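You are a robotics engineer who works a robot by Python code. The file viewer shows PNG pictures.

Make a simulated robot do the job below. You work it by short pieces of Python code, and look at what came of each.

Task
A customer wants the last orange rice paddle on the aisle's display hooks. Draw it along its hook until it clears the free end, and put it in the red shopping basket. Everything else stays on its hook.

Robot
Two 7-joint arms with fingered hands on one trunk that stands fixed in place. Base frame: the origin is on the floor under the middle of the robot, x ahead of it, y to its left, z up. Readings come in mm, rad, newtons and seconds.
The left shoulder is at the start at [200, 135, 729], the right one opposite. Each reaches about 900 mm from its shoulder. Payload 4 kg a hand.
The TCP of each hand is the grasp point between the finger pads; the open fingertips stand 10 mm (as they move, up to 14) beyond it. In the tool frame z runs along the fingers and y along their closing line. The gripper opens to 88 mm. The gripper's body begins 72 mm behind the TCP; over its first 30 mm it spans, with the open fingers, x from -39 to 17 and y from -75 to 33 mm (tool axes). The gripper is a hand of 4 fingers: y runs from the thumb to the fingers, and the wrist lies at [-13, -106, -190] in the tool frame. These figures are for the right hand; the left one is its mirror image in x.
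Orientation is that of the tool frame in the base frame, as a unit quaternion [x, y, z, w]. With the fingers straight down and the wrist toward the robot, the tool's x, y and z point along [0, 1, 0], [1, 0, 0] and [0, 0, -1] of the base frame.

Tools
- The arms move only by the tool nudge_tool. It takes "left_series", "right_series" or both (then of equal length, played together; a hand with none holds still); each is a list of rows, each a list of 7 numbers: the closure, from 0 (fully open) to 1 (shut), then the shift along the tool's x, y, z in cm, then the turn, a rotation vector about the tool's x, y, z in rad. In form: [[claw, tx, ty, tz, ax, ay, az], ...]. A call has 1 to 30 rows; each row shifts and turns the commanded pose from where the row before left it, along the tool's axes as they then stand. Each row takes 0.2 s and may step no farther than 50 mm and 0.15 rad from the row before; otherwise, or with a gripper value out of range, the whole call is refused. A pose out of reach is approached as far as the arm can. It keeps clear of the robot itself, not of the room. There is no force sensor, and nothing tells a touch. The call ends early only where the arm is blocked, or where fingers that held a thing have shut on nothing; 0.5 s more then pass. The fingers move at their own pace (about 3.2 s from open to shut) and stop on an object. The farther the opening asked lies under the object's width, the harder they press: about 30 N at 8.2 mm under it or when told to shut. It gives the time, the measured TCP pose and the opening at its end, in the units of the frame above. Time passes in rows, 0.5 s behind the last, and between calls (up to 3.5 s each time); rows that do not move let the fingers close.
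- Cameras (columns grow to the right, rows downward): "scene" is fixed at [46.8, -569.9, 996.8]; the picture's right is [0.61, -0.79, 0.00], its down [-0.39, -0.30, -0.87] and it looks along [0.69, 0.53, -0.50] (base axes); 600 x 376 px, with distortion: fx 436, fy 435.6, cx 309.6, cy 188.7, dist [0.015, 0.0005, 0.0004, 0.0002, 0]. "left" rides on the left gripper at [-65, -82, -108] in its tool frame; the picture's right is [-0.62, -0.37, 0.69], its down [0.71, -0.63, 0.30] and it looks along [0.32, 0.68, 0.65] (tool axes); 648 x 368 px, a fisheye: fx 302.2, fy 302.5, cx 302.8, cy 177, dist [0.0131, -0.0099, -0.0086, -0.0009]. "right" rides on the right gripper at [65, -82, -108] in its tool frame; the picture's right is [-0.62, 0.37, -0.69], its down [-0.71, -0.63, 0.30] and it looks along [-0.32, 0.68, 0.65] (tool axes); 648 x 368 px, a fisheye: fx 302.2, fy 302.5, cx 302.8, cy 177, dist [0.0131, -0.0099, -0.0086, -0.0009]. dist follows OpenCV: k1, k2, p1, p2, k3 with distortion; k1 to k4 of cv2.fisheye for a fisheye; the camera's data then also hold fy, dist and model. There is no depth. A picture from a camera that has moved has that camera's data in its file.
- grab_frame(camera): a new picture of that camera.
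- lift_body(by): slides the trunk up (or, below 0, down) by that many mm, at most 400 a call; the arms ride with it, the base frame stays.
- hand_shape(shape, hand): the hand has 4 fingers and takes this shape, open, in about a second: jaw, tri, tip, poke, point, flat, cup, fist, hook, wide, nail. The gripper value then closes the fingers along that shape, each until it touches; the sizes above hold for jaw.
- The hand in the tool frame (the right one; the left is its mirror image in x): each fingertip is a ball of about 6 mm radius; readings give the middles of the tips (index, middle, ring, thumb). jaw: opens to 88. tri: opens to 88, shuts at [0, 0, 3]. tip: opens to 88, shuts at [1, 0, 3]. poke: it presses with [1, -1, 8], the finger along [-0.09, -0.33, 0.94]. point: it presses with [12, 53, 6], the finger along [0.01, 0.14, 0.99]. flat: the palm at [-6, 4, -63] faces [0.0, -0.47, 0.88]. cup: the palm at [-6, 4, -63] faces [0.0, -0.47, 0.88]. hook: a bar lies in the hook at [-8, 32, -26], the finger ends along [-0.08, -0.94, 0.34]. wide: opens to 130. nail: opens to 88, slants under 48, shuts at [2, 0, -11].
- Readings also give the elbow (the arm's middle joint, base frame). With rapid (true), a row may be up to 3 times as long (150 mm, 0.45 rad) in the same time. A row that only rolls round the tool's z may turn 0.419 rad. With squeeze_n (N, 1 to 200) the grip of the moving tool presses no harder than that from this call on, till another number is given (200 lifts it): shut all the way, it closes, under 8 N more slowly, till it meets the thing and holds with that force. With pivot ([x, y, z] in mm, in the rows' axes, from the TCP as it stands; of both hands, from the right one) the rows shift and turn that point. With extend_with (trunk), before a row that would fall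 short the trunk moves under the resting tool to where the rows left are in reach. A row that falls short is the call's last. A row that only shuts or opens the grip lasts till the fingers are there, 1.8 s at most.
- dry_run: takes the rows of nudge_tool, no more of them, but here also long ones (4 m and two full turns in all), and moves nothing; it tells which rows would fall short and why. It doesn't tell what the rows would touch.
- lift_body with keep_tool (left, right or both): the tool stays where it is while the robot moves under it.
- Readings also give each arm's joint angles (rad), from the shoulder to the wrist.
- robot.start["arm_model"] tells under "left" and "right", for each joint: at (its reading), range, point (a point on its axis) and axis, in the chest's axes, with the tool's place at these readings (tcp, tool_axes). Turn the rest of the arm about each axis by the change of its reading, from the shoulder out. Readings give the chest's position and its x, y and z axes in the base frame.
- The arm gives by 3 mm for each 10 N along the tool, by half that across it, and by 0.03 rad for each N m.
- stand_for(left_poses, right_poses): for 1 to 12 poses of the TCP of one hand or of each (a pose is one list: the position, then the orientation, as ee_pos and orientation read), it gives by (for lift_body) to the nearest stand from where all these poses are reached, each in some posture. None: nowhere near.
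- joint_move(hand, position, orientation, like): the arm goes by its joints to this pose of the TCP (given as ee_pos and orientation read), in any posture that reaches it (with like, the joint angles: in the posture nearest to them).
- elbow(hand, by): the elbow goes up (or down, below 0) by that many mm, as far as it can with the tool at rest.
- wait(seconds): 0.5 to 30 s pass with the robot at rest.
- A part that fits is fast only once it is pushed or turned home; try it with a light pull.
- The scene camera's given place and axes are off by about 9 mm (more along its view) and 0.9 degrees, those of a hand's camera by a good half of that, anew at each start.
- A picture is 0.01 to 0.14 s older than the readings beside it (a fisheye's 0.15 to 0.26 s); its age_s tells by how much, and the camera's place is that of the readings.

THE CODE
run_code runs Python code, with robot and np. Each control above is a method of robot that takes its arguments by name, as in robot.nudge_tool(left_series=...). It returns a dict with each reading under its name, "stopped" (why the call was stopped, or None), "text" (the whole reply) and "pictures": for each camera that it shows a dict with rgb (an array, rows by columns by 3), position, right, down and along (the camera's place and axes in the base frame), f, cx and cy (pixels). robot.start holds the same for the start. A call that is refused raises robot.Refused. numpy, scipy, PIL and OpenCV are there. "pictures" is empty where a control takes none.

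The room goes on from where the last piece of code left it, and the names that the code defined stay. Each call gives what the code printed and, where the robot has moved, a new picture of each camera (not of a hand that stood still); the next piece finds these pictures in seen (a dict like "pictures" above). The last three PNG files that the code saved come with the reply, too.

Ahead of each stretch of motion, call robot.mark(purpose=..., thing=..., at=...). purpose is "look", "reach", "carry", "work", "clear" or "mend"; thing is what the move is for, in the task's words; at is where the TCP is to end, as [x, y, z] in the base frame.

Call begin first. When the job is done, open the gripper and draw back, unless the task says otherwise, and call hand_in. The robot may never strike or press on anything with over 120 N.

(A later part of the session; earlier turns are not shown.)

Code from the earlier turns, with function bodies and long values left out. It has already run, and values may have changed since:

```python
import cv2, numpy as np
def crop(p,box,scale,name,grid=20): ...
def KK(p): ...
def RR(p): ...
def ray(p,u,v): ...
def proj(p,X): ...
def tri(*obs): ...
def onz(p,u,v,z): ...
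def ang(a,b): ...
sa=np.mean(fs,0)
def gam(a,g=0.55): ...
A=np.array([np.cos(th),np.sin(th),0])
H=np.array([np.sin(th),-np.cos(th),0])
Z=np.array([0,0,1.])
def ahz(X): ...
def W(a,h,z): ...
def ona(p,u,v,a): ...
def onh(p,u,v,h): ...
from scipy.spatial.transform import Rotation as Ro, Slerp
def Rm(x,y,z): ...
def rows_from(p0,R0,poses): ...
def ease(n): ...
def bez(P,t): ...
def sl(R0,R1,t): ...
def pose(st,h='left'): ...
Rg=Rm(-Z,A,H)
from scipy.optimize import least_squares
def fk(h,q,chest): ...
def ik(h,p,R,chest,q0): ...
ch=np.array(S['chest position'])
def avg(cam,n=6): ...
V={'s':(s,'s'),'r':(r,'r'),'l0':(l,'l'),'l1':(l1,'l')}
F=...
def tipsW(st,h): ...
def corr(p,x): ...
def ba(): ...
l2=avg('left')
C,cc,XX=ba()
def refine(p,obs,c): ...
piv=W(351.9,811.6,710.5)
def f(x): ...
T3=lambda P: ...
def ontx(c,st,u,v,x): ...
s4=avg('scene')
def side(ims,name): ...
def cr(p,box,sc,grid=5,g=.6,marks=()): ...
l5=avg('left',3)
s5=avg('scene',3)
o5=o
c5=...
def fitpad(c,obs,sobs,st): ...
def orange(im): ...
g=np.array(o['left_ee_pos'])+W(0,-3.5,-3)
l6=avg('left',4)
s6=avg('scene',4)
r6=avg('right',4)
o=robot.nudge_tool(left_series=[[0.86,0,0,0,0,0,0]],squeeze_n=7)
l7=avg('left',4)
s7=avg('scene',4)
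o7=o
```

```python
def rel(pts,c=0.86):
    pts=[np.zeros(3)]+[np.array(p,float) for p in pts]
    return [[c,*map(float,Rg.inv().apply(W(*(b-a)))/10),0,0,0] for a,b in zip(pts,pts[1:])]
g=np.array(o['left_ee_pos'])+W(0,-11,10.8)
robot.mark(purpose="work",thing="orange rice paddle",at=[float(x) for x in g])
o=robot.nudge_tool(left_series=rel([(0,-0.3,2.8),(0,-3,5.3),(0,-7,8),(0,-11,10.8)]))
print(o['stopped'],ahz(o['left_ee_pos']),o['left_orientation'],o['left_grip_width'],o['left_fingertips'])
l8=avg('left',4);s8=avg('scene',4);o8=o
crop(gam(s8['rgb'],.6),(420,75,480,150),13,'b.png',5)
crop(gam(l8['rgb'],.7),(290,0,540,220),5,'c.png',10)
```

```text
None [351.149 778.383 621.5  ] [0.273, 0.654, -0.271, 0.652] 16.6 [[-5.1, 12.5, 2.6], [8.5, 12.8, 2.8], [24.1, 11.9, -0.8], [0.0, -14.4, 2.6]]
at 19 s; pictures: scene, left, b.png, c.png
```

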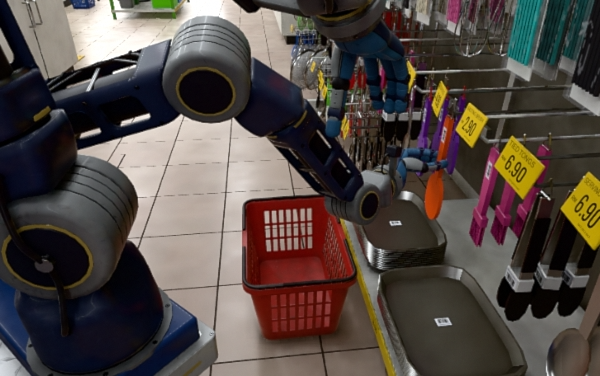

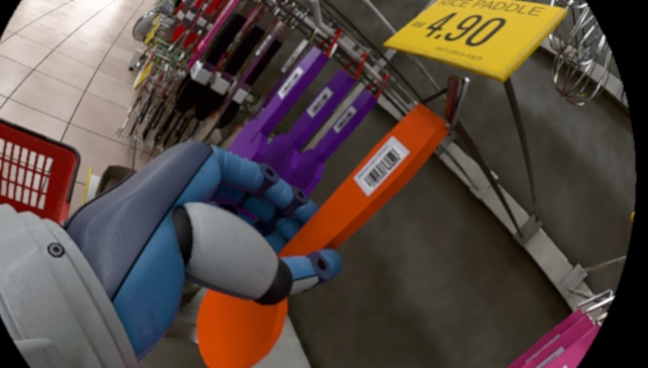

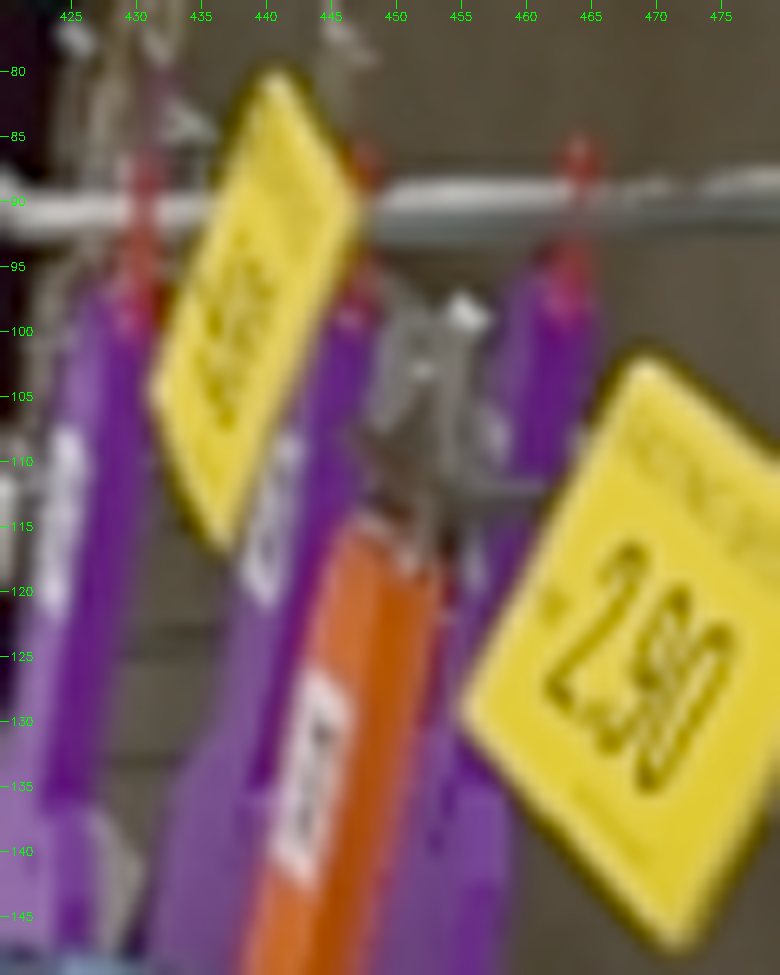

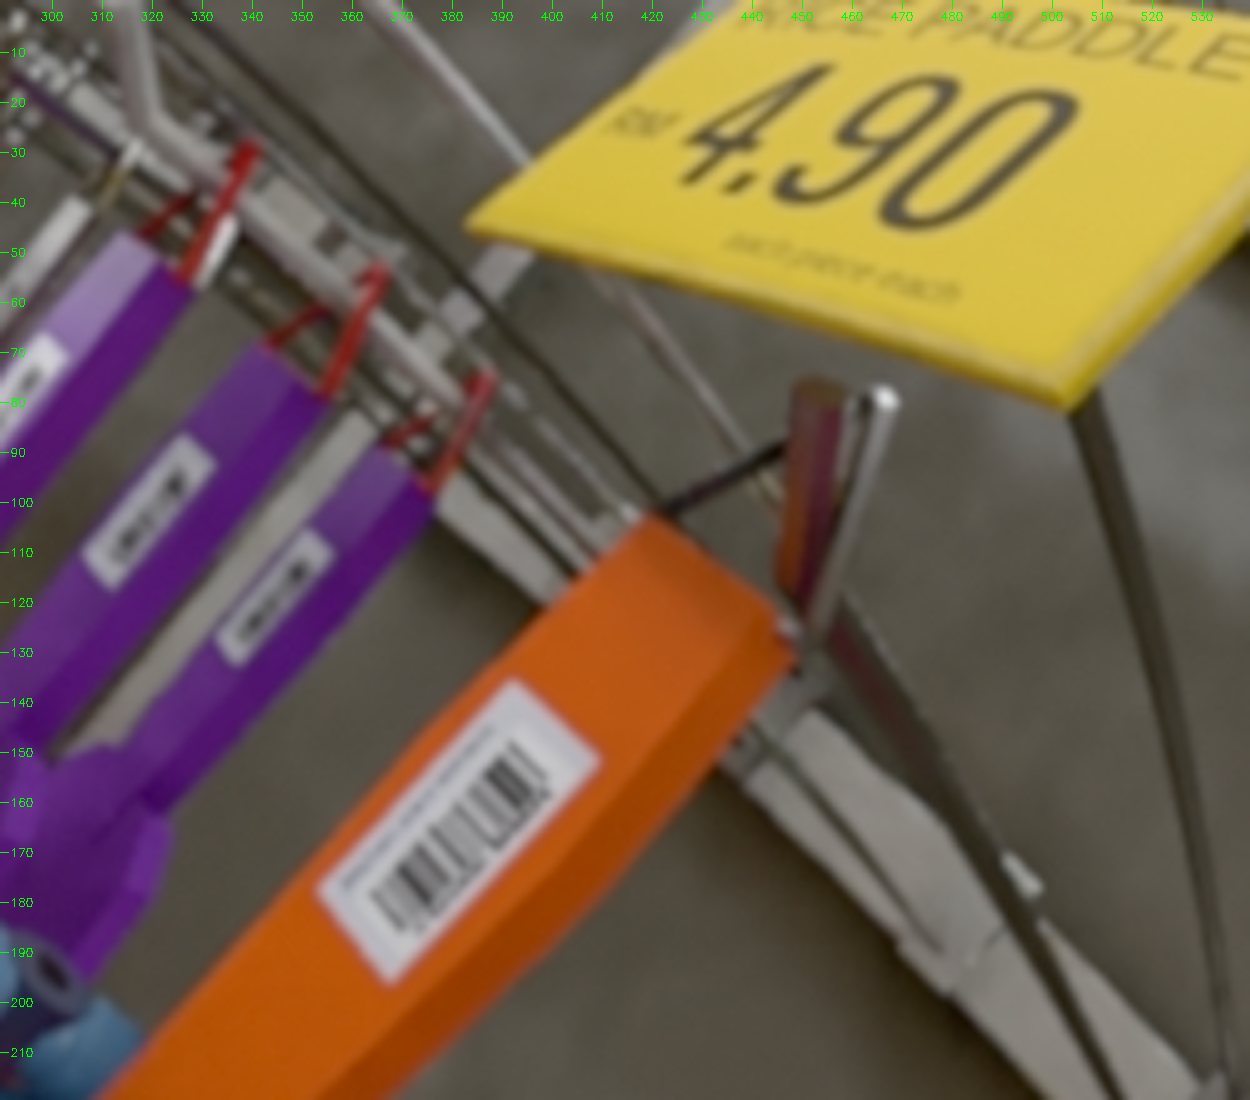

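```python
c7=refine(l7,{'tagBL':(383,18),'tagBR':(512,35),'tip':(459,48.3),'papex1':(338.3,13.3),'papex2':(365,38.3),'papex3':(388,62),'plab2':(318,87.8),'plab3':(344,106.2)},cc['l'])
T7=fitpad(c7,{'labTL':(391,134),'labTR':(409,152),'labBR':(366.3,197.7),'labBL':(351.5,178),'apex':(467.7,75.7)},{'label':((447,139.3),2),'bot':((437.7,221),.5)},o7)
c8=refine(l8,{'tagBL':(382,44.7),'tagBR':(502,79.5),'tip':(453.5,77.7),'papex1':(340,29.5),'papex2':(365.3,53.7),'papex3':(387,75),'plab2':(319.3,102),'plab3':(344.3,119)},cc['l'])
T8=fitpad(c8,{'labTL':(392,135),'labTR':(410,151.5),'labBR':(367.5,196.7),'labBL':(352.5,177.7),'apex':(466.7,79.3)},{'label':((443.5,134.7),2),'bot':((432,218.5),.5)},o8)
for c,q in ((c7,(459,48.3)),(c8,(453.5,77.7))): print('tip',ona(c,*q,351.5))
print('bend',ona(c8,449.5,118,351.5), 'apex s',ona(C['s'],452,103,351.5))
side([cr(l7['rgb'],(410,40,490,145),10,5,.55),cr(l8['rgb'],(410,40,490,145),10,5,.55)],'a.png')
```

```text
refine [ 0.834  1.021 -0.528  0.679 -0.99   1.879] 5.291929191050446
[ 0.459  0.374  0.135  0.141 -0.327  0.129 -0.068  0.069 -0.358 -0.593  0.455 -0.16  -1.002 -0.992] 
shift [ -1.19  -17.843  -0.541] rot [-0.589  0.702  6.633]
721 [350.282 794.597 720.463] [-109.085   -1.669    5.212]
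697 [350.59  794.826 696.466] [-85.089  -1.396   5.528]
625 [351.513 795.513 624.475] [-13.1    -0.58    6.477]
612 [351.68  795.637 611.477] [-0.102 -0.433  6.649]
590 [351.962 795.847 589.479] [21.895 -0.183  6.939]
570 [352.219 796.038 569.482] [41.892  0.044  7.203]
478 [353.399 796.915 477.494] [133.878   1.087   8.416]
refine [ 0.868  1.65  -0.251  1.874 -1.433  1.807] 7.215775945524224
[ 0.441  0.307 -0.053  0.518 -0.245  0.041  0.181  0.199 -0.423 -0.656  0.116 -0.613 -1.222 -1.087] 
shift [  1.07  -24.101   8.822] rot [ 1.762 -0.237  5.816]
721 [352.723 788.755 729.79 ] [-108.325    1.78     9.965]
697 [352.587 788.023 705.801] [-84.334   1.604   9.322]
625 [352.177 785.828 633.836] [-12.362   1.076   7.395]
612 [352.103 785.432 620.842] [0.633 0.981 7.047]
590 [351.978 784.761 598.853] [22.625  0.82   6.458]
570 [351.865 784.151 578.863] [42.617  0.673  5.923]
478 [351.342 781.347 486.907] [134.581  -0.001   3.46 ]
tip [351.5   777.687 723.798]
tip [351.5   777.472 723.506]
bend [351.5   796.686 710.355] apex s [351.5   786.384 731.776]
at 19 s; pictures: t.png, a.png
```

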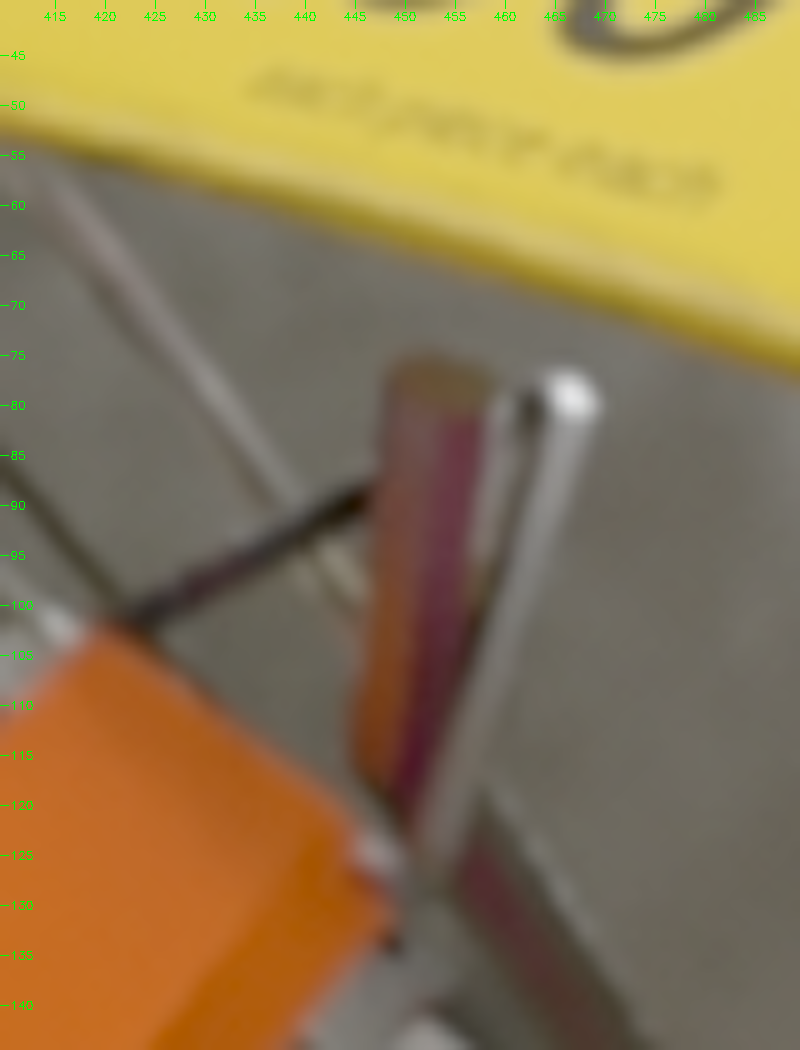

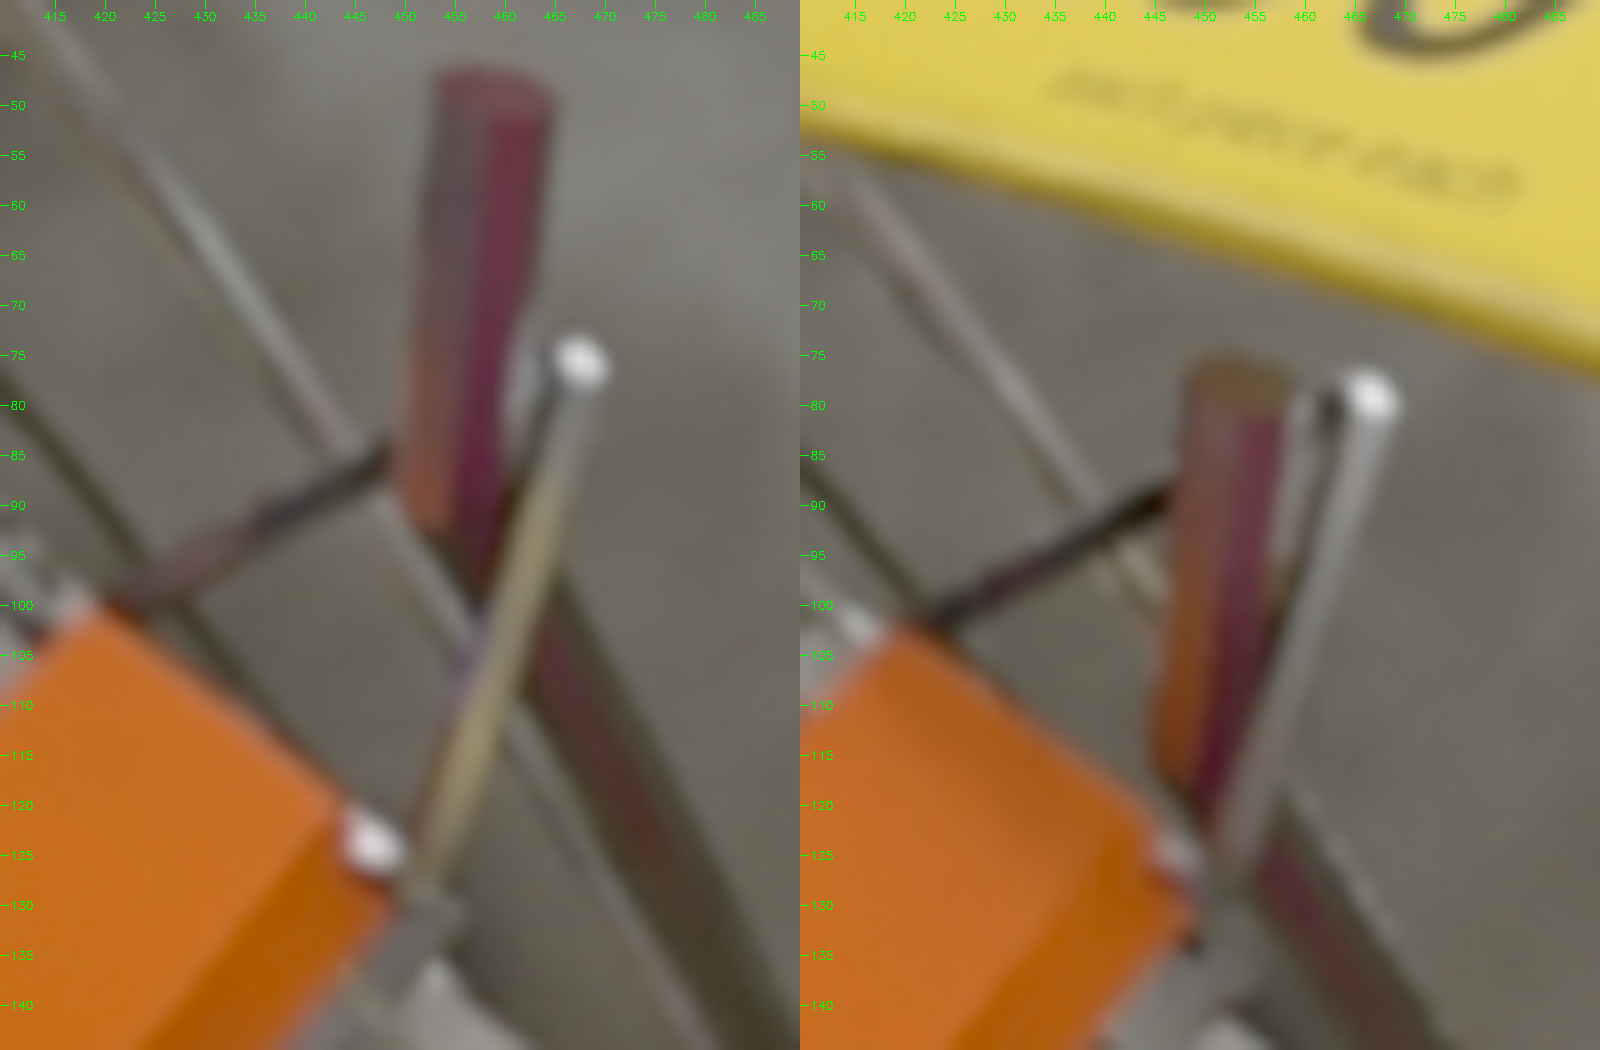

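```python
g=np.array(o['left_ee_pos'])+W(0,-18.5,9)
robot.mark(purpose="work",thing="orange rice paddle",at=[float(x) for x in g])
o=robot.nudge_tool(left_series=rel([(0,-3,2.6),(0,-7,5.4),(0,-11.5,8.4),(0,-15.5,9.6),(0,-18.5,9)]))
print(o['stopped'],ahz(o['left_ee_pos']),o['left_orientation'],o['left_grip_width'],o['left_fingertips'])
l9=avg('left',4);s9=avg('scene',4);o9=o
crop(gam(s9['rgb'],.6),(420,75,480,150),13,'b.png',5)
crop(gam(l9['rgb'],.65),(340,40,520,210),6,'c.png',10)
```

```text
None [351.361 758.372 630.1  ] [0.27, 0.654, -0.271, 0.653] 14.9 [[-5.1, 12.5, 2.6], [8.5, 12.8, 2.8], [23.2, 12.2, 0.1], [0.0, -14.4, 2.6]]
at 21 s; pictures: scene, left, b.png, c.png
```

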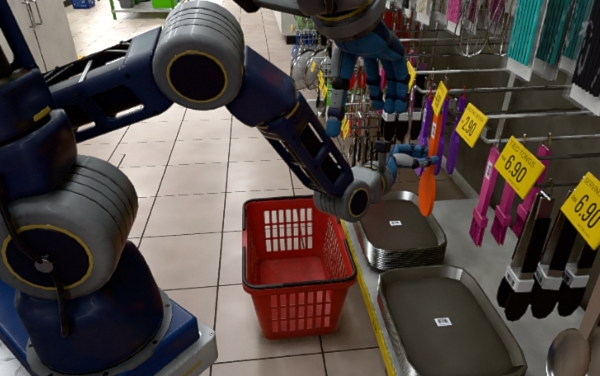

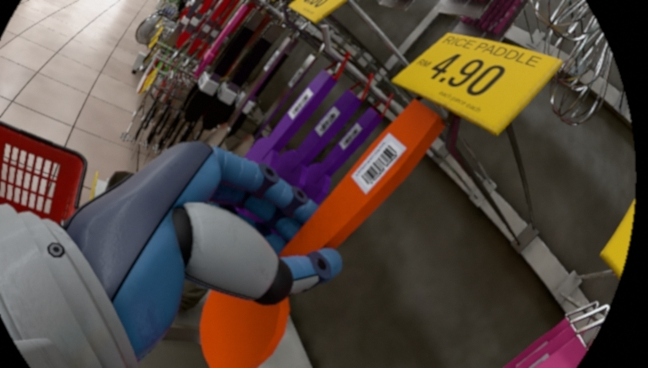

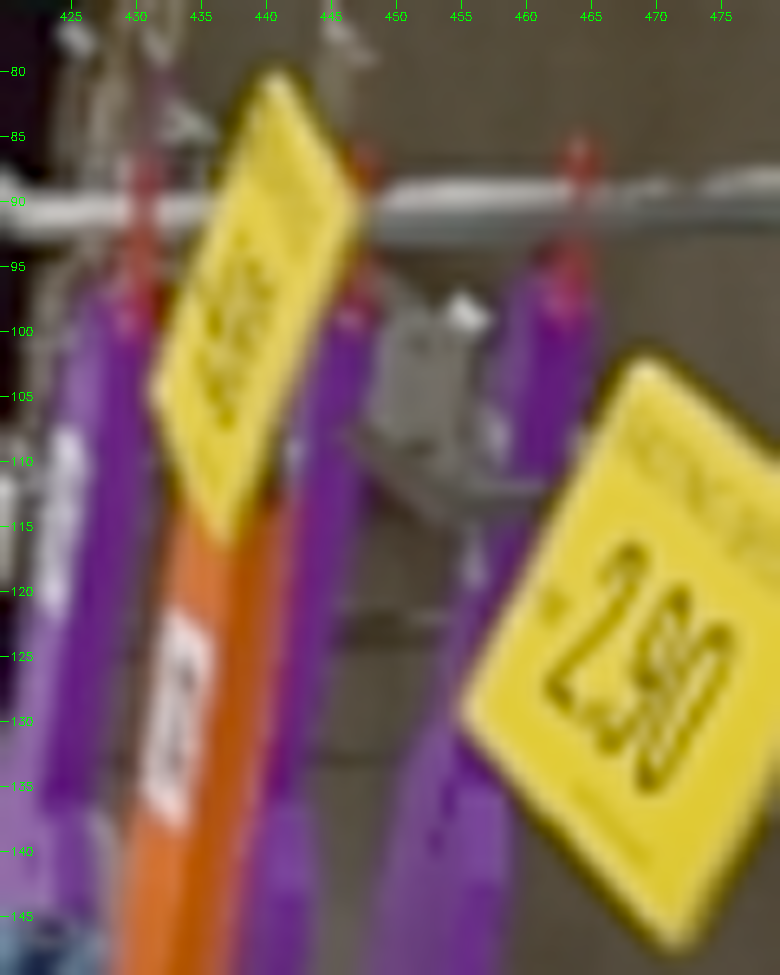

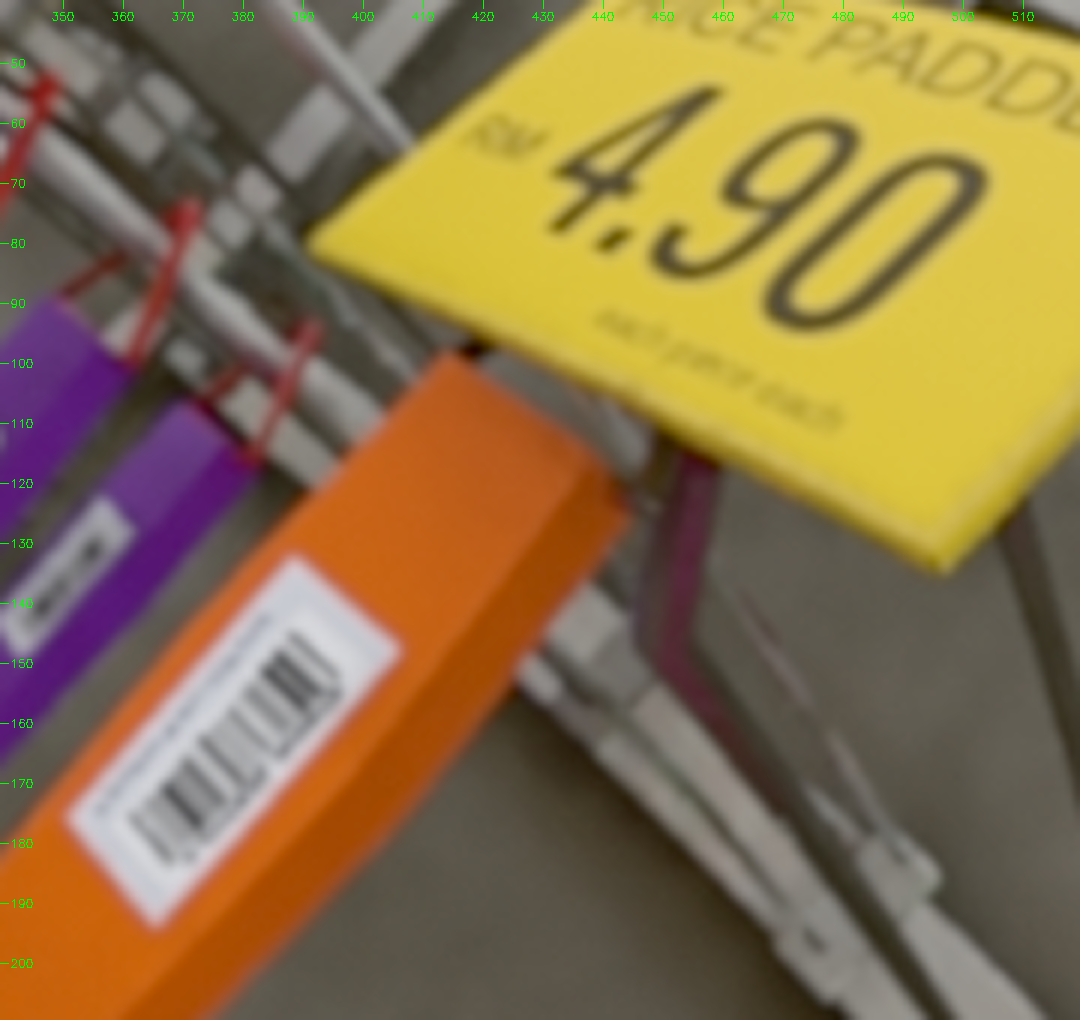

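```python
p9,R9=pose(o)
Rp=Rm(A,H,-Z)*Ro.from_rotvec([np.radians(13),0,0])
over=W(640,530,480)
first=[(0,1.5,-4),(0,2,-13),(0,1.5,-24),(0,-1,-34),(0,-7,-41),(0,-18,-45)]
path=[(0.86,p9+W(*d),R9) for d in first]
st=path[-1][1];n=24
for i in range(1,n+1):
    u=i/n; t=0.55*(0.5-0.5*np.cos(np.pi*u))+0.45*np.sin(np.pi*u/2)
    tr=0.5-0.5*np.cos(np.pi*max(0,(i-1)/(n-1)))
    path.append((0.86,bez([st,st+W(0,-150,-5),W(590,530,540),over],t),sl(R9,Rp,tr)))
rows=rows_from(p9,R9,path);ra_=np.array(rows)
print(np.linalg.norm(ra_[:,1:4],axis=1).round(1),np.linalg.norm(ra_[:,4:],axis=1).max())
q=np.array(o['left_joint angles'])
for c,p,R in path[5::3]:
    q,e=ik('left',p,R,ch,q);pt=fk('left',q,ch)[2];print(q.round(2),'tcp',ahz(p).round(),'blade',ahz(p+R.apply([135,0,6])).round(),'loop',ahz(p+R.apply([-109,0,6])).round(),'wr',ahz(pt[5]).round())
d=robot.dry_run(left_series=rows)['text'];print(d)
if d.startswith('every row'):
    robot.mark(purpose="carry",thing="orange rice paddle",at=[float(x) for x in over])
    o=robot.nudge_tool(left_series=rows);print(o['text'],ahz(o['left_ee_pos']))
```

```text
[0.4 0.9 1.1 1.  0.9 1.2 1.4 1.6 1.7 1.9 2.  2.2 2.3 2.5 2.6 2.7 2.7 2.6 2.5 2.3 2.1 1.8 1.5 1.3 1.  0.8 0.6 0.4 0.2 0.1] 0.15222991168686167
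[-0.99  1.16 -0.32  1.6   0.8  -1.08  1.5 ] tcp [351. 740. 585.] blade [351. 746. 450.] loop [352. 746. 694.] wr [245. 551. 573.]
[-1.    1.11 -0.33  1.8   0.71 -1.17  1.61] tcp [359. 695. 582.] blade [362. 697. 447.] loop [357. 703. 691.] wr [258. 502. 573.]
[-0.95  1.06 -0.42  2.02  0.41 -1.26  1.68] tcp [390. 643. 575.] blade [407. 630. 441.] loop [375. 665. 681.] wr [315. 439. 582.]
[-0.83  1.06 -0.61  2.11 -0.08 -1.33  1.68] tcp [446. 597. 561.] blade [490. 562. 439.] loop [407. 634. 656.] wr [412. 386. 604.]
[-0.71  1.13 -0.85  1.98 -0.58 -1.34  1.65] tcp [514. 562. 542.] blade [594. 514. 444.] loop [445. 607. 614.] wr [521. 366. 638.]
[-0.63  1.24 -1.03  1.71 -0.95 -1.33  1.64] tcp [575. 541. 520.] blade [686. 498. 457.] loop [482. 580. 562.] wr [604. 385. 669.]
[-0.58  1.36 -1.16  1.46 -1.18 -1.32  1.62] tcp [616. 532. 500.] blade [745. 506. 468.] loop [510. 554. 515.] wr [645. 424. 686.]
[-0.57  1.43 -1.24  1.31 -1.3  -1.3   1.6 ] tcp [635. 530. 485.] blade [769. 522. 473.] loop [526. 535. 484.] wr [653. 457. 690.]
[-0.57  1.46 -1.27  1.26 -1.35 -1.29  1.59] tcp [640. 530. 480.] blade [775. 529. 474.] loop [531. 529. 474.] wr [653. 469. 689.]
every row is in reach
left fingertips at the last pose, as now bent (base frame): [[834.0, 65.0, 474.0], [844.0, 75.0, 474.0], [854.0, 85.0, 477.0], [819.0, 87.0, 481.0]]
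Traceback (most recent call last):
  File "code25", line 20, in <module>
    o=robot.nudge_tool(left_series=rows);print(o['text'],ahz(o['left_ee_pos']))
Refused: row 19 steps farther than a row can; nothing moved
at 21 s; pictures: scene
```

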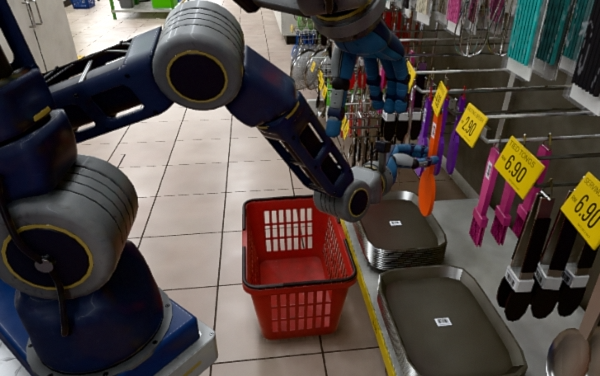

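```python
path=path[:6]
for i in range(1,n+1):
    u=i/n; t=0.55*(0.5-0.5*np.cos(np.pi*u))+0.45*np.sin(np.pi*u/2)
    w=(i-1)/(n-1); tr=0.8*(0.5-0.5*np.cos(np.pi*w))+0.2*w
    path.append((0.86,bez([st,st+W(0,-150,-5),W(590,530,540),over],t),sl(R9,Rp,tr)))
rows=rows_from(p9,R9,path);print(np.linalg.norm(np.array(rows)[:,4:],axis=1).max())
robot.mark(purpose="carry",thing="orange rice paddle",at=[float(x) for x in over])
o=robot.nudge_tool(left_series=rows);print(o['text'],ahz(o['left_ee_pos']))
l10=avg('left',4);s10=avg('scene',4);o10=o
crop(gam(l10['rgb'],.8),(0,0,648,368),2,'a.png',50)
crop(gam(s10['rgb'],.8),(0,0,600,376),2,'b.png',50)
```

```text
0.14118151945845445
clock: 27.2
left_ee_pos: [828.3, 77.5, 480.8]
left_orientation: [0.918, 0.38, -0.042, -0.104]
left_grip_width: 14.9
left_shape: jaw
left_fingertips: [[-3.8, 13.3, 2.6], [8.7, 11.5, 3.6], [23.2, 12.2, 0.1], [-0.9, -14.4, 2.0]]
left_joint angles: [-0.562, 1.431, -1.234, 1.253, -1.379, -1.26, 1.593]
left_elbow: [522.2, -24.4, 768.8]
right_ee_pos: [452.0, -325.5, 818.7]
right_orientation: [0.707, 0.708, 0.0, -0.001]
right_grip_width: 88.0
right_shape: jaw
right_fingertips: [[5.5, 49.1, 1.6], [-8.1, 49.5, 3.2], [-22.9, 50.4, -0.3], [-0.3, -49.8, 2.2]]
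right_joint angles: [0.791, -0.279, -0.126, 2.201, 0.613, 0.894, -1.232]
right_elbow: [153.4, -92.6, 1085.8]
left joints allow a turn about the tool's z of: [0.873, -1.047]
trunk travel left (down, up): [-184.0, 586.0]
chest position: [201.8, -0.2, 729.0]
chest axes: [[1.0, 0.0, -0.0014], [0.0, 1.0, 0.0002], [0.0014, -0.0002, 1.0]] [640.497 530.896 480.8  ]
at 27 s; pictures: scene, left, a.png, b.png
```

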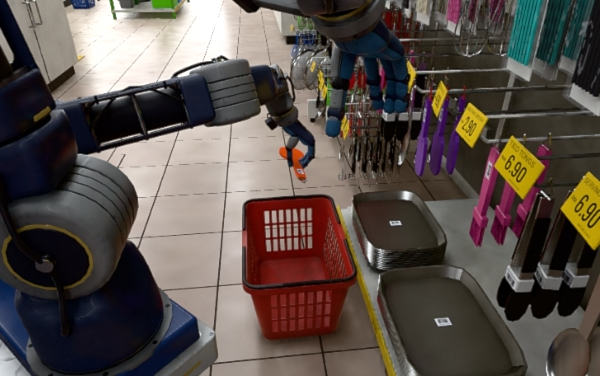

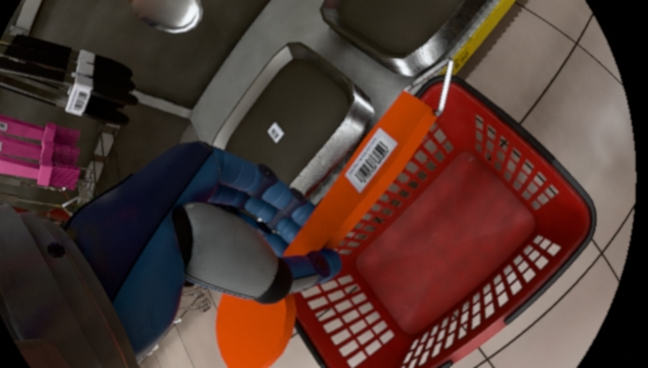

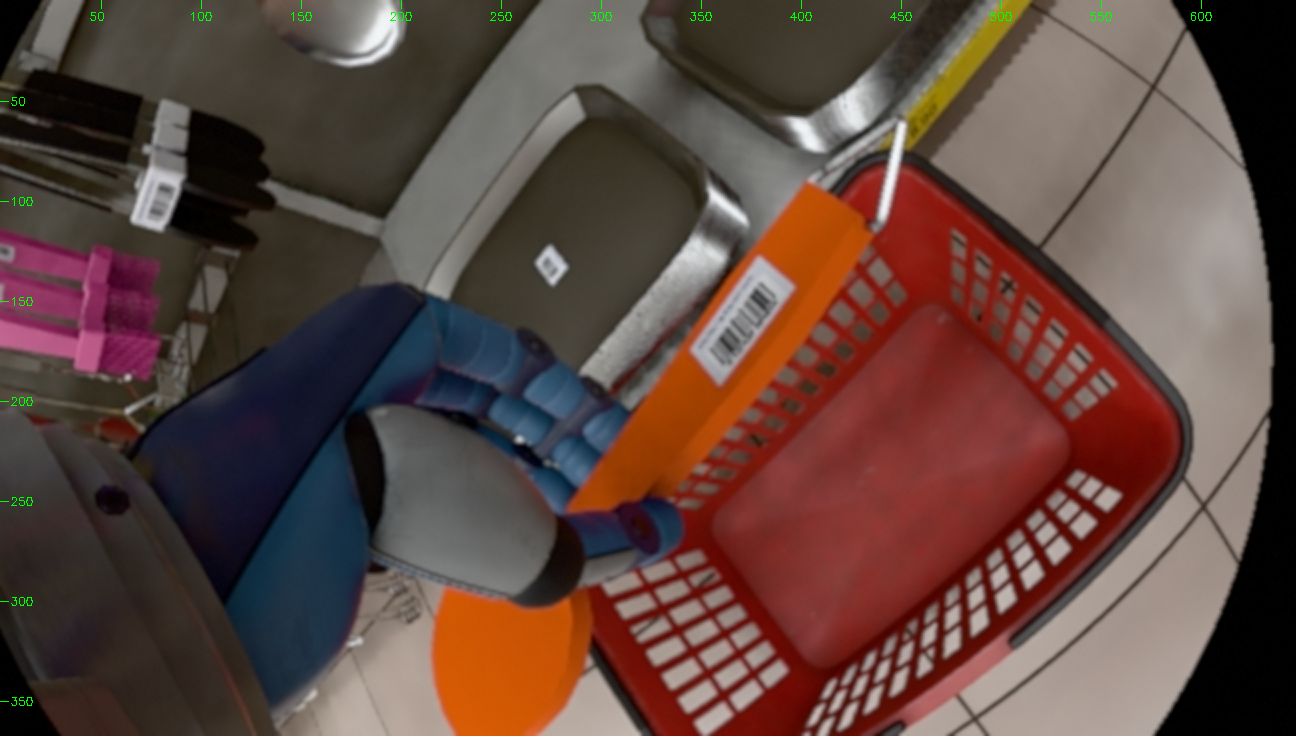

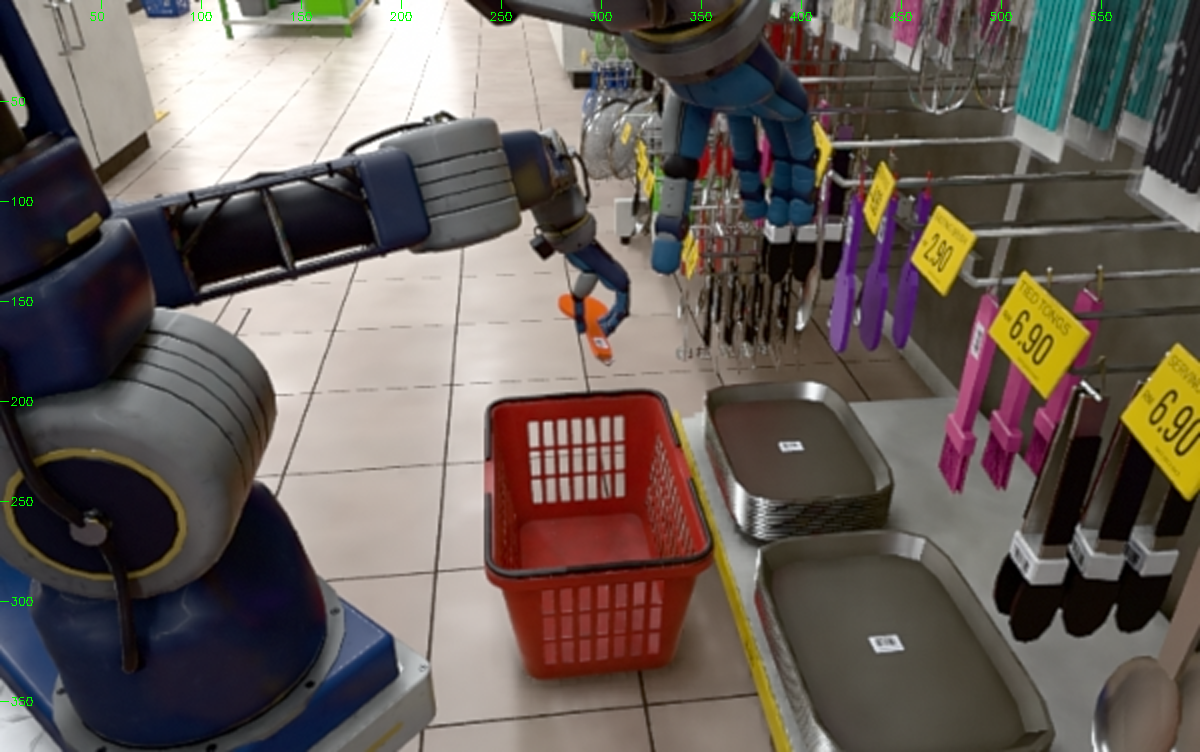

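```python
crop(gam(l10['rgb'],.7),(280,200,560,368),5,'a.png',10)
crop(gam(l10['rgb'],.7),(330,30,620,260),4,'b.png',10)
V['l10']=(l10,'l')
F['tl1']['l10']=(275.5,132.3);F['h2']['l10']=(506,320);F['h1']['l10']=(450.5,362);F['winBL']['l10']=(394,337);F['winBR']['l10']=(348.5,274);F['winTL']['l10']=(352.5,368)
C,cc,XX2=ba()
c10=C['l10']
for q in [(466,149),(537,222),(409,337),(353,259),(500,183),(475,290),(410,205),(378,297)]: print('floor',[ahz(onz(c10,*q,z)).round() for z in (5,-10)])
for q in [(500,106),(560,166),(555,278),(430,85)]: print('rim',ahz(onz(c10,*q,235)).round())
for q in [(577.5,44),(600.7,252.5),(487.5,359)]: print('tile',ahz(onz(c10,*q,0)).round())
for v,q in [('l0',(519.5,161)),('l0',(519,262)),('l0',(426,258)),('s',(322.5,352.5)),('s',(217.5,286.5)),('s',(212.3,363)),('r',(103,157)),('r',(106,260))]: print('tile',v,ahz(onz(C[v],*q,0)).round())
```

```text
cost 55.59231490486924 318 {'s': array([-2.083,  0.687,  5.918, -8.703,  6.014, -2.859]), 'r': array([-4.16 ,  2.529, 11.528, -3.113, -0.847,  2.659]), 'l': array([-1.943, -4.505, -3.599, -1.177,  3.07 ,  0.003])}
tagTL [390.3 775.1 763.4] [2.2 0.7 0.9] [(-0.2, -0.3), (0.0, 0.1), (-0.0, 0.3)]
tagTR [314.8 755.8 768.7] [1.7 0.7 0.9] [(-0.1, -1.2), (-0.6, -0.1), (-0.0, 0.5)]
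tagBR [313.1 745.1 721.8] [1.6 0.6 0.8] [(0.6, -0.0), (-0.1, 0.2), (-1.0, 0.3), (0.2, -0.4)]
tagBL [389.7 765.7 716.3] [2.1 0.6 0.8] [(0.5, 0.6), (0.9, -0.2), (-0.4, 0.2), (-0.0, -0.5)]
label [351.5 806.5 662.1] [2.3 0.7 1. ] [(0.2, 0.3), (0.1, -0.0), (0.8, -0.2), (-0.5, 0.0)]
plab1 [484.4 793.7 660.4] [3.9 1.  1.4] [(0.1, 0.1), (-0.2, 0.1), (0.0, -0.2)]
plab2 [483.3 829.5 660.4] [3.5 0.8 1.2] [(0.2, -0.1), (-0.2, -0.1), (0.2, 0.2), (-0.3, -0.1)]
apex [351.9 811.6 721.1] [2.6 0.8 0.9] [(0.7, 0.3), (-0.4, 0.4), (0.0, -0.4)]
papex1 [486.3 799.5 720.6] [3.  0.9 0.9] [(-0.1, -0.1), (-0.2, 0.2), (0.2, -0.0)]
papex2 [485.2 835.5 719.9] [3.1 0.8 1. ] [(-0.0, 0.0), (-0.2, -1.1), (0.1, 0.5), (0.1, -0.1)]
papex3 [484.1 871.7 719.7] [3.2 0.8 1. ] [(0.1, -0.1), (0.1, 0.2), (-0.0, 0.1), (-0.1, -0.2)]
t29BL [258.6 753.9 721.2] [1.5 0.8 0.8] [(-0.1, 0.2), (0.3, 0.2), (-0.0, -0.1)]
t29TL [259.4 768.6 766.2] [1.6 0.8 0.8] [(0.1, 0.2), (-0.4, 0.5), (0.1, -0.4)]
t59TR [443.8 746.6 763.6] [2.7 0.9 0.9] [(0.1, 0.1), (-0.0, -0.2)]
t59BR [454.2 742.1 717.2] [5.  1.2 1.1] [(0.7, 1.4), (-0.1, -1.1)]
t59TL [520.2 754.3 767.2] [3.6 1.3 1. ] [(-0.4, -0.2), (0.2, 0.5)]
winTL [870.  441.8 191. ] [3.1 3.7 5. ] [(-0.2, 0.4), (0.5, 0.3), (0.3, -1.6), (0.1, 0.0), (-0.1, 0.9)]
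winTR [876.4 603.9 187.4] [4.9 3.6 5.5] [(-0.1, -0.1), (-0.5, 0.2), (-0.4, -0.5), (0.0, 0.2)]
winBL [853.1 442.9  32.9] [3.2 3.6 5.7] [(-0.6, 0.1), (0.1, -0.8), (-0.5, 0.1), (-0.1, -1.8)]
winBR [853.6 605.9  32.4] [4.3 2.9 6.1] [(0.3, -0.1), (-0.3, -0.2), (-0.7, 0.6), (0.4, -0.4)]
h1 [715.8 379.8 227.4] [1.7 2.2 3.4] [(-0.2, -0.1), (-0.6, -0.5), (-0.4, 0.2), (-0.1, -1.0)]
h2 [628.2 380.8 233.9] [1.4 1.7 2.9] [(0.5, 0.1), (0.1, 0.5), (0.3, -0.3), (0.2, 1.0)]
h3 [718.6 669.1 226.7] [4.4 2.4 4.7] [(0.3, -0.1), (-0.3, -0.2), (0.2, 0.3)]
h4 [632.5 670.6 230.8] [3.8 2.  4.3] [(-0.2, 0.0), (0.7, 0.0), (0.1, 0.1)]
tl1 [722.4 850.  209.5] [3.6 1.4 3.7] [(-0.1, -0.2), (0.4, 0.6), (0.5, -0.1), (-0.1, 0.4)]
tl2 [330.8 850.9 192.6] [3.5 1.5 4.5] [(0.1, -0.2), (0.1, 0.2), (0.2, 0.8)]
labTL [359.6 808.4 675.6] [3.2 0.8 1. ] [(0.3, -0.2), (-0.2, 0.2)]
labTR [345.4 806.4 675.6] [3.2 1.  1. ] [(-0.1, 0.0), (0.0, -0.0)]
labBR [344.9 805.6 647.2] [3.3 1.  1.4] [(0.3, -0.4), (-0.2, 0.3)]
labBL [359.2 807.7 646.9] [3.4 0.9 1.4] [(0.5, -0.5), (-0.3, 0.4)]
plab3 [484.  866.3 660.9] [5.8 0.8 1.4] [(-0.0, 0.0), (0.0, -0.0)]
bend [352.1 797.  710.2] [2.1 0.6 0.8] [(0.4, 0.6), (0.3, -0.0), (-0.2, -0.3)]
tip [351.1 777.6 723.6] [2.3 0.6 0.9] [(-0.3, -0.3), (0.1, 0.2)]
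[('s', [-0.5, 0.8]), ('s', [-0.2, 0.4]), ('s', [-0.6, 0.2]), ('s', [-1.5, -1.5]), ('l1', [-0.2, 0.9]), ('l1', [2.0, 1.5]), ('l1', [0.8, 1.4]), ('l1', [-3.5, -2.8]), ('s', [-0.3, 0.6]), ('s', [0.7, -0.7]), ('l0', [0.9, 1.7]), ('l0', [0.7, 2.3]), ('l0', [2.4, 2.4]), ('l0', [-0.4, 0.5]), ('s', [-0.9, -0.3]), ('s', [-1.6, 0.3]), ('s', [-1.5, -0.1]), ('s', [0.8, -0.3]), ('r', [-2.4, 0.1]), ('r', [-4.3, -1.4]), ('r', [-3.1, -0.5]), ('r', [0.6, -4.4]), ('s', [-1.8, -1.4]), ('s', [-0.3, -0.1]), ('l2', [3.3, 0.1]), ('l2', [2.4, 2.4]), ('l2', [3.2, 3.3]), ('l2', [0.5, -0.2])]
floor [array([504., 626.,   5.]), array([502., 630., -10.])]
floor [array([503., 426.,   5.]), array([501., 424., -10.])]
floor [array([842., 419.,   5.]), array([848., 418., -10.])]
floor [array([838., 631.,   5.]), array([845., 635., -10.])]
floor [array([505., 530.,   5.]), array([503., 532., -10.])]
floor [array([675., 414.,   5.]), array([677., 412., -10.])]
floor [array([665., 631.,   5.]), array([667., 635., -10.])]
floor [array([844., 530.,   5.]), array([851., 531., -10.])]
rim [457. 572. 235.]
rim [461. 468. 235.]
rim [553. 380. 235.]
rim [494. 665. 235.]
tile [141. 575.   0.]
tile [441. 280.   0.]
tile [739. 278.   0.]
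tile l0 [438. 578.   0.]
tile l0 [434. 279.   0.]
tile l0 [734. 276.   0.]
tile s [432. 579.   0.]
tile s [730. 279.   0.]
tile s [435. 281.   0.]
tile r [443. 579.   0.]
tile r [134. 578.   0.]
at 27 s; pictures: a.png, b.png
```

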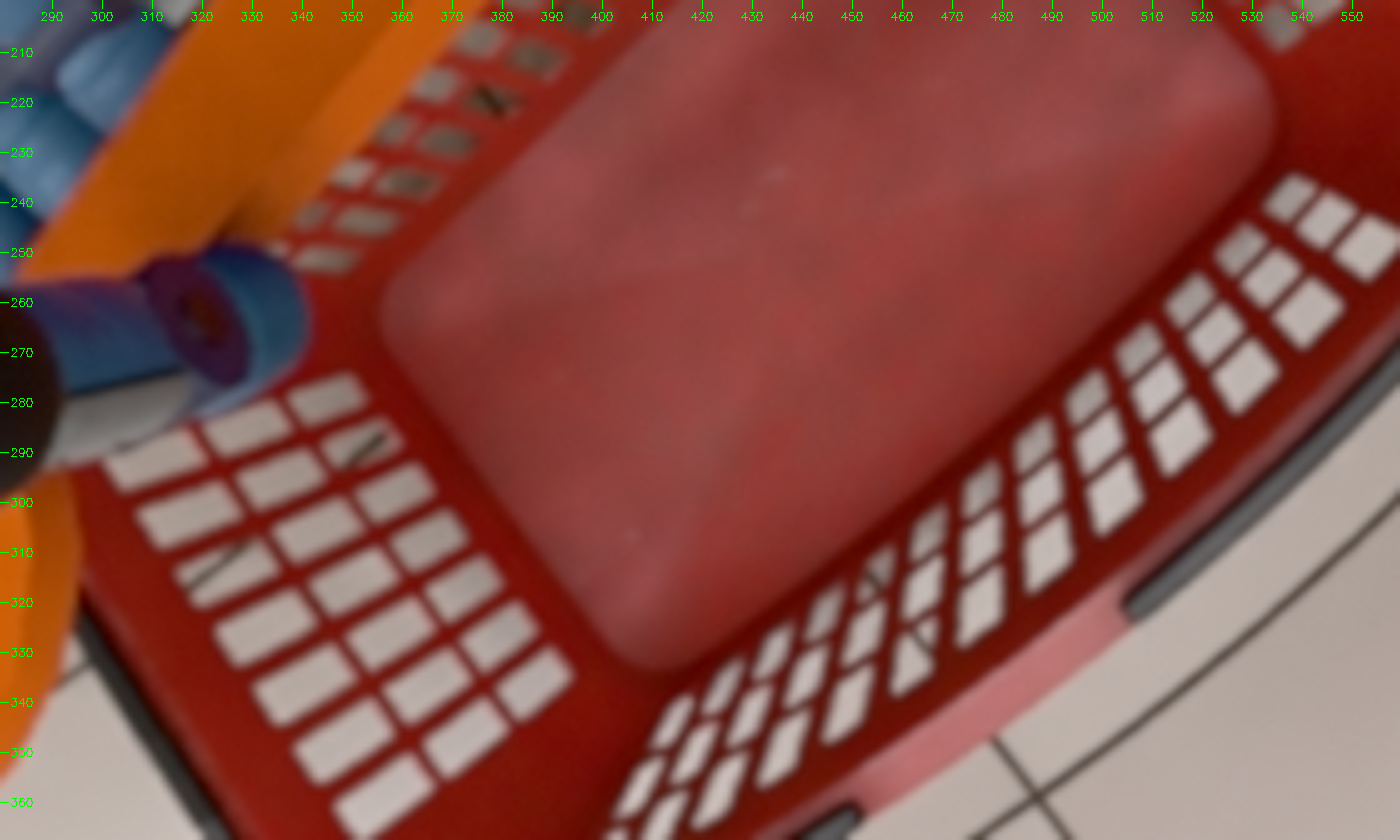

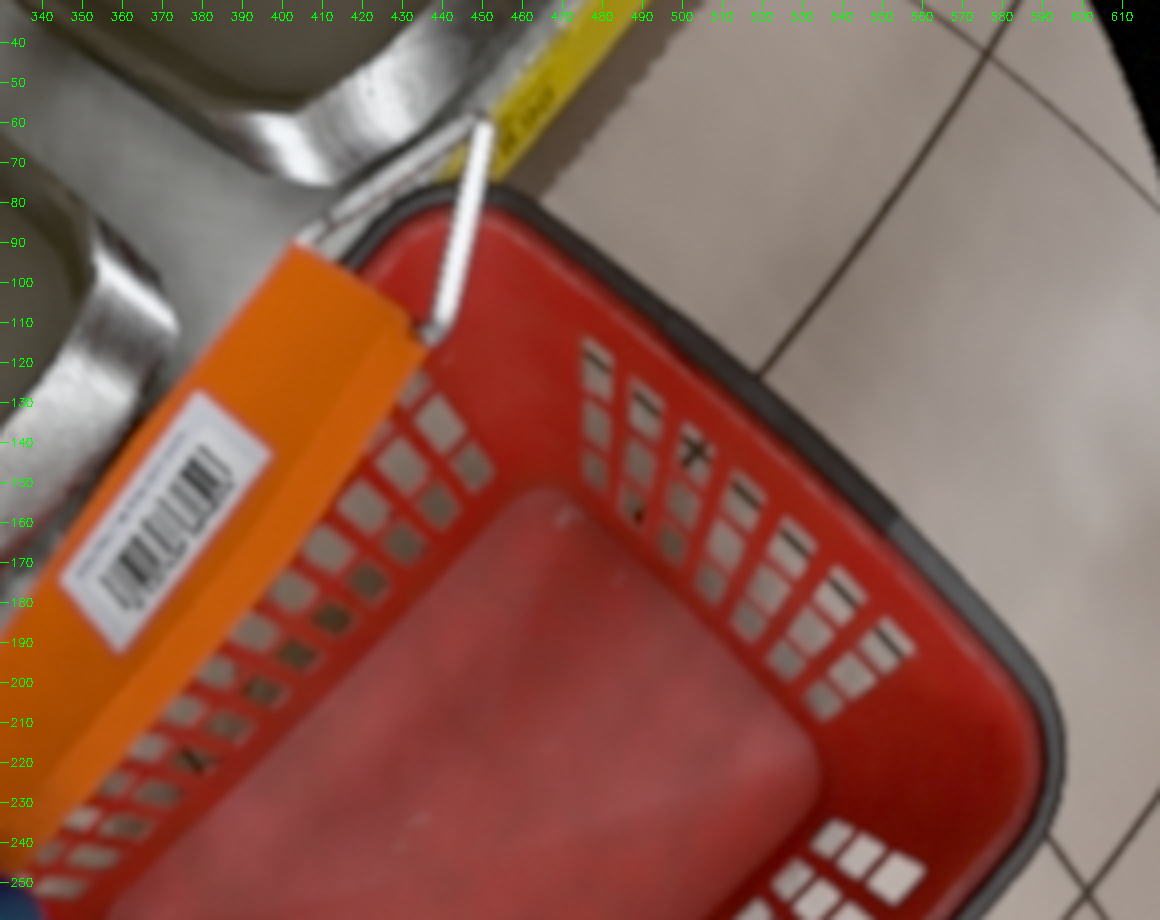

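```python
T10=fitpad(c10,{'labTL':(379,126.5),'labTR':(397.5,143),'labBR':(359.3,193),'labBL':(344,174.3),'apex':(450.7,60)},{'label':((299.5,171),.5)},o10)
Rf=Ro.from_rotvec(H*np.radians(5))*Rp
q=np.array(o['left_joint angles']);chl=np.array(o['chest position'])-[0,0,175]
for t in np.linspace(0,1,6):
    p=W(640,530,305)+t*W(-8,0,-270);R=sl(Rp,Rf,t)
    q,e=ik('left',p,R,chl,q);pt=fk('left',q,chl)[2];print(q.round(2),round(e,1),'elb',ahz(pt[3]).round(),'wr',ahz(pt[5]).round(),'blade',ahz(p+R.apply([135,0,20])).round())
robot.mark(purpose="carry",thing="orange rice paddle",at=[float(x) for x in W(632,530,35)])
o=robot.lift_body(by=-175);print(o['text'],ahz(o['left_ee_pos']))
```

```text
[-137.206 -328.539 -149.776 -346.184 -101.736 -388.708  -91.898 -368.524 -222.6   -265.318   78.609   -9.966] 
shift [ -7.353  -2.673 -28.249] rot [-14.75    9.857  40.983]
721 [342.264 808.022 692.507] [-297.636  223.026 -268.764]
697 [348.087 812.191 669.6  ] [-291.854  232.195 -247.352]
625 [365.557 824.696 600.881] [-274.509  259.701 -183.113]
612 [368.711 826.954 588.473] [-271.377  264.667 -171.515]
590 [374.049 830.775 567.475] [-266.077  273.072 -151.887]
570 [378.902 834.248 548.386] [-261.258  280.712 -134.043]
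478 [401.225 850.227 460.577] [-239.094  315.859  -51.961]
[-0.56  1.43 -1.23  1.26 -1.38 -1.26  1.59] 0.0 elb [351. 389. 592.] wr [653. 469. 514.] blade [775. 526. 286.]
[-0.56  1.51 -1.19  1.25 -1.31 -1.19  1.55] 0.0 elb [352. 391. 561.] wr [647. 469. 460.] blade [774. 526. 234.]
[-0.55  1.6  -1.14  1.2  -1.24 -1.11  1.52] 0.0 elb [356. 389. 528.] wr [642. 469. 406.] blade [772. 526. 182.]
[-0.52  1.69 -1.11  1.12 -1.19 -1.02  1.5 ] 0.0 elb [361. 382. 494.] wr [637. 469. 352.] blade [771. 526. 131.]
[-0.49  1.8  -1.08  1.01 -1.14 -0.93  1.51] 0.0 elb [370. 370. 457.] wr [632. 469. 298.] blade [770. 526.  79.]
[-0.43  1.91 -1.07  0.83 -1.13 -0.83  1.56] 0.0 elb [384. 349. 419.] wr [626. 469. 244.] blade [768. 526.  27.]
clock: 29.9
left_ee_pos: [827.4, 77.0, 306.0]
left_orientation: [0.918, 0.38, -0.042, -0.104]
left_grip_width: 14.3
left_shape: jaw
left_fingertips: [[-6.1, 12.9, 2.4], [8.7, 11.5, 3.6], [23.9, 11.8, 1.1], [-0.9, -14.4, 2.0]]
left_joint angles: [-0.565, 1.442, -1.255, 1.255, -1.361, -1.276, 1.597]
left_elbow: [523.4, -26.4, 588.3]
right_ee_pos: [451.7, -326.9, 644.5]
right_orientation: [0.707, 0.708, 0.0, -0.001]
right_grip_width: 88.0
right_shape: jaw
right_fingertips: [[5.5, 49.1, 1.6], [-8.1, 49.5, 3.2], [-22.9, 50.4, -0.3], [-0.3, -49.8, 2.2]]
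right_joint angles: [0.792, -0.278, -0.126, 2.197, 0.613, 0.895, -1.232]
right_elbow: [152.2, -93.5, 912.3]
trunk travel left (down, up): [-9.0, 761.0]
chest position: [201.1, -0.0, 552.7]
chest axes: [[1.0, 0.0, -0.0014], [0.0, 1.0, 0.0002], [0.0014, -0.0002, 1.0]] [639.507 530.613 306.   ]
at 30 s; pictures: scene, right, left
```

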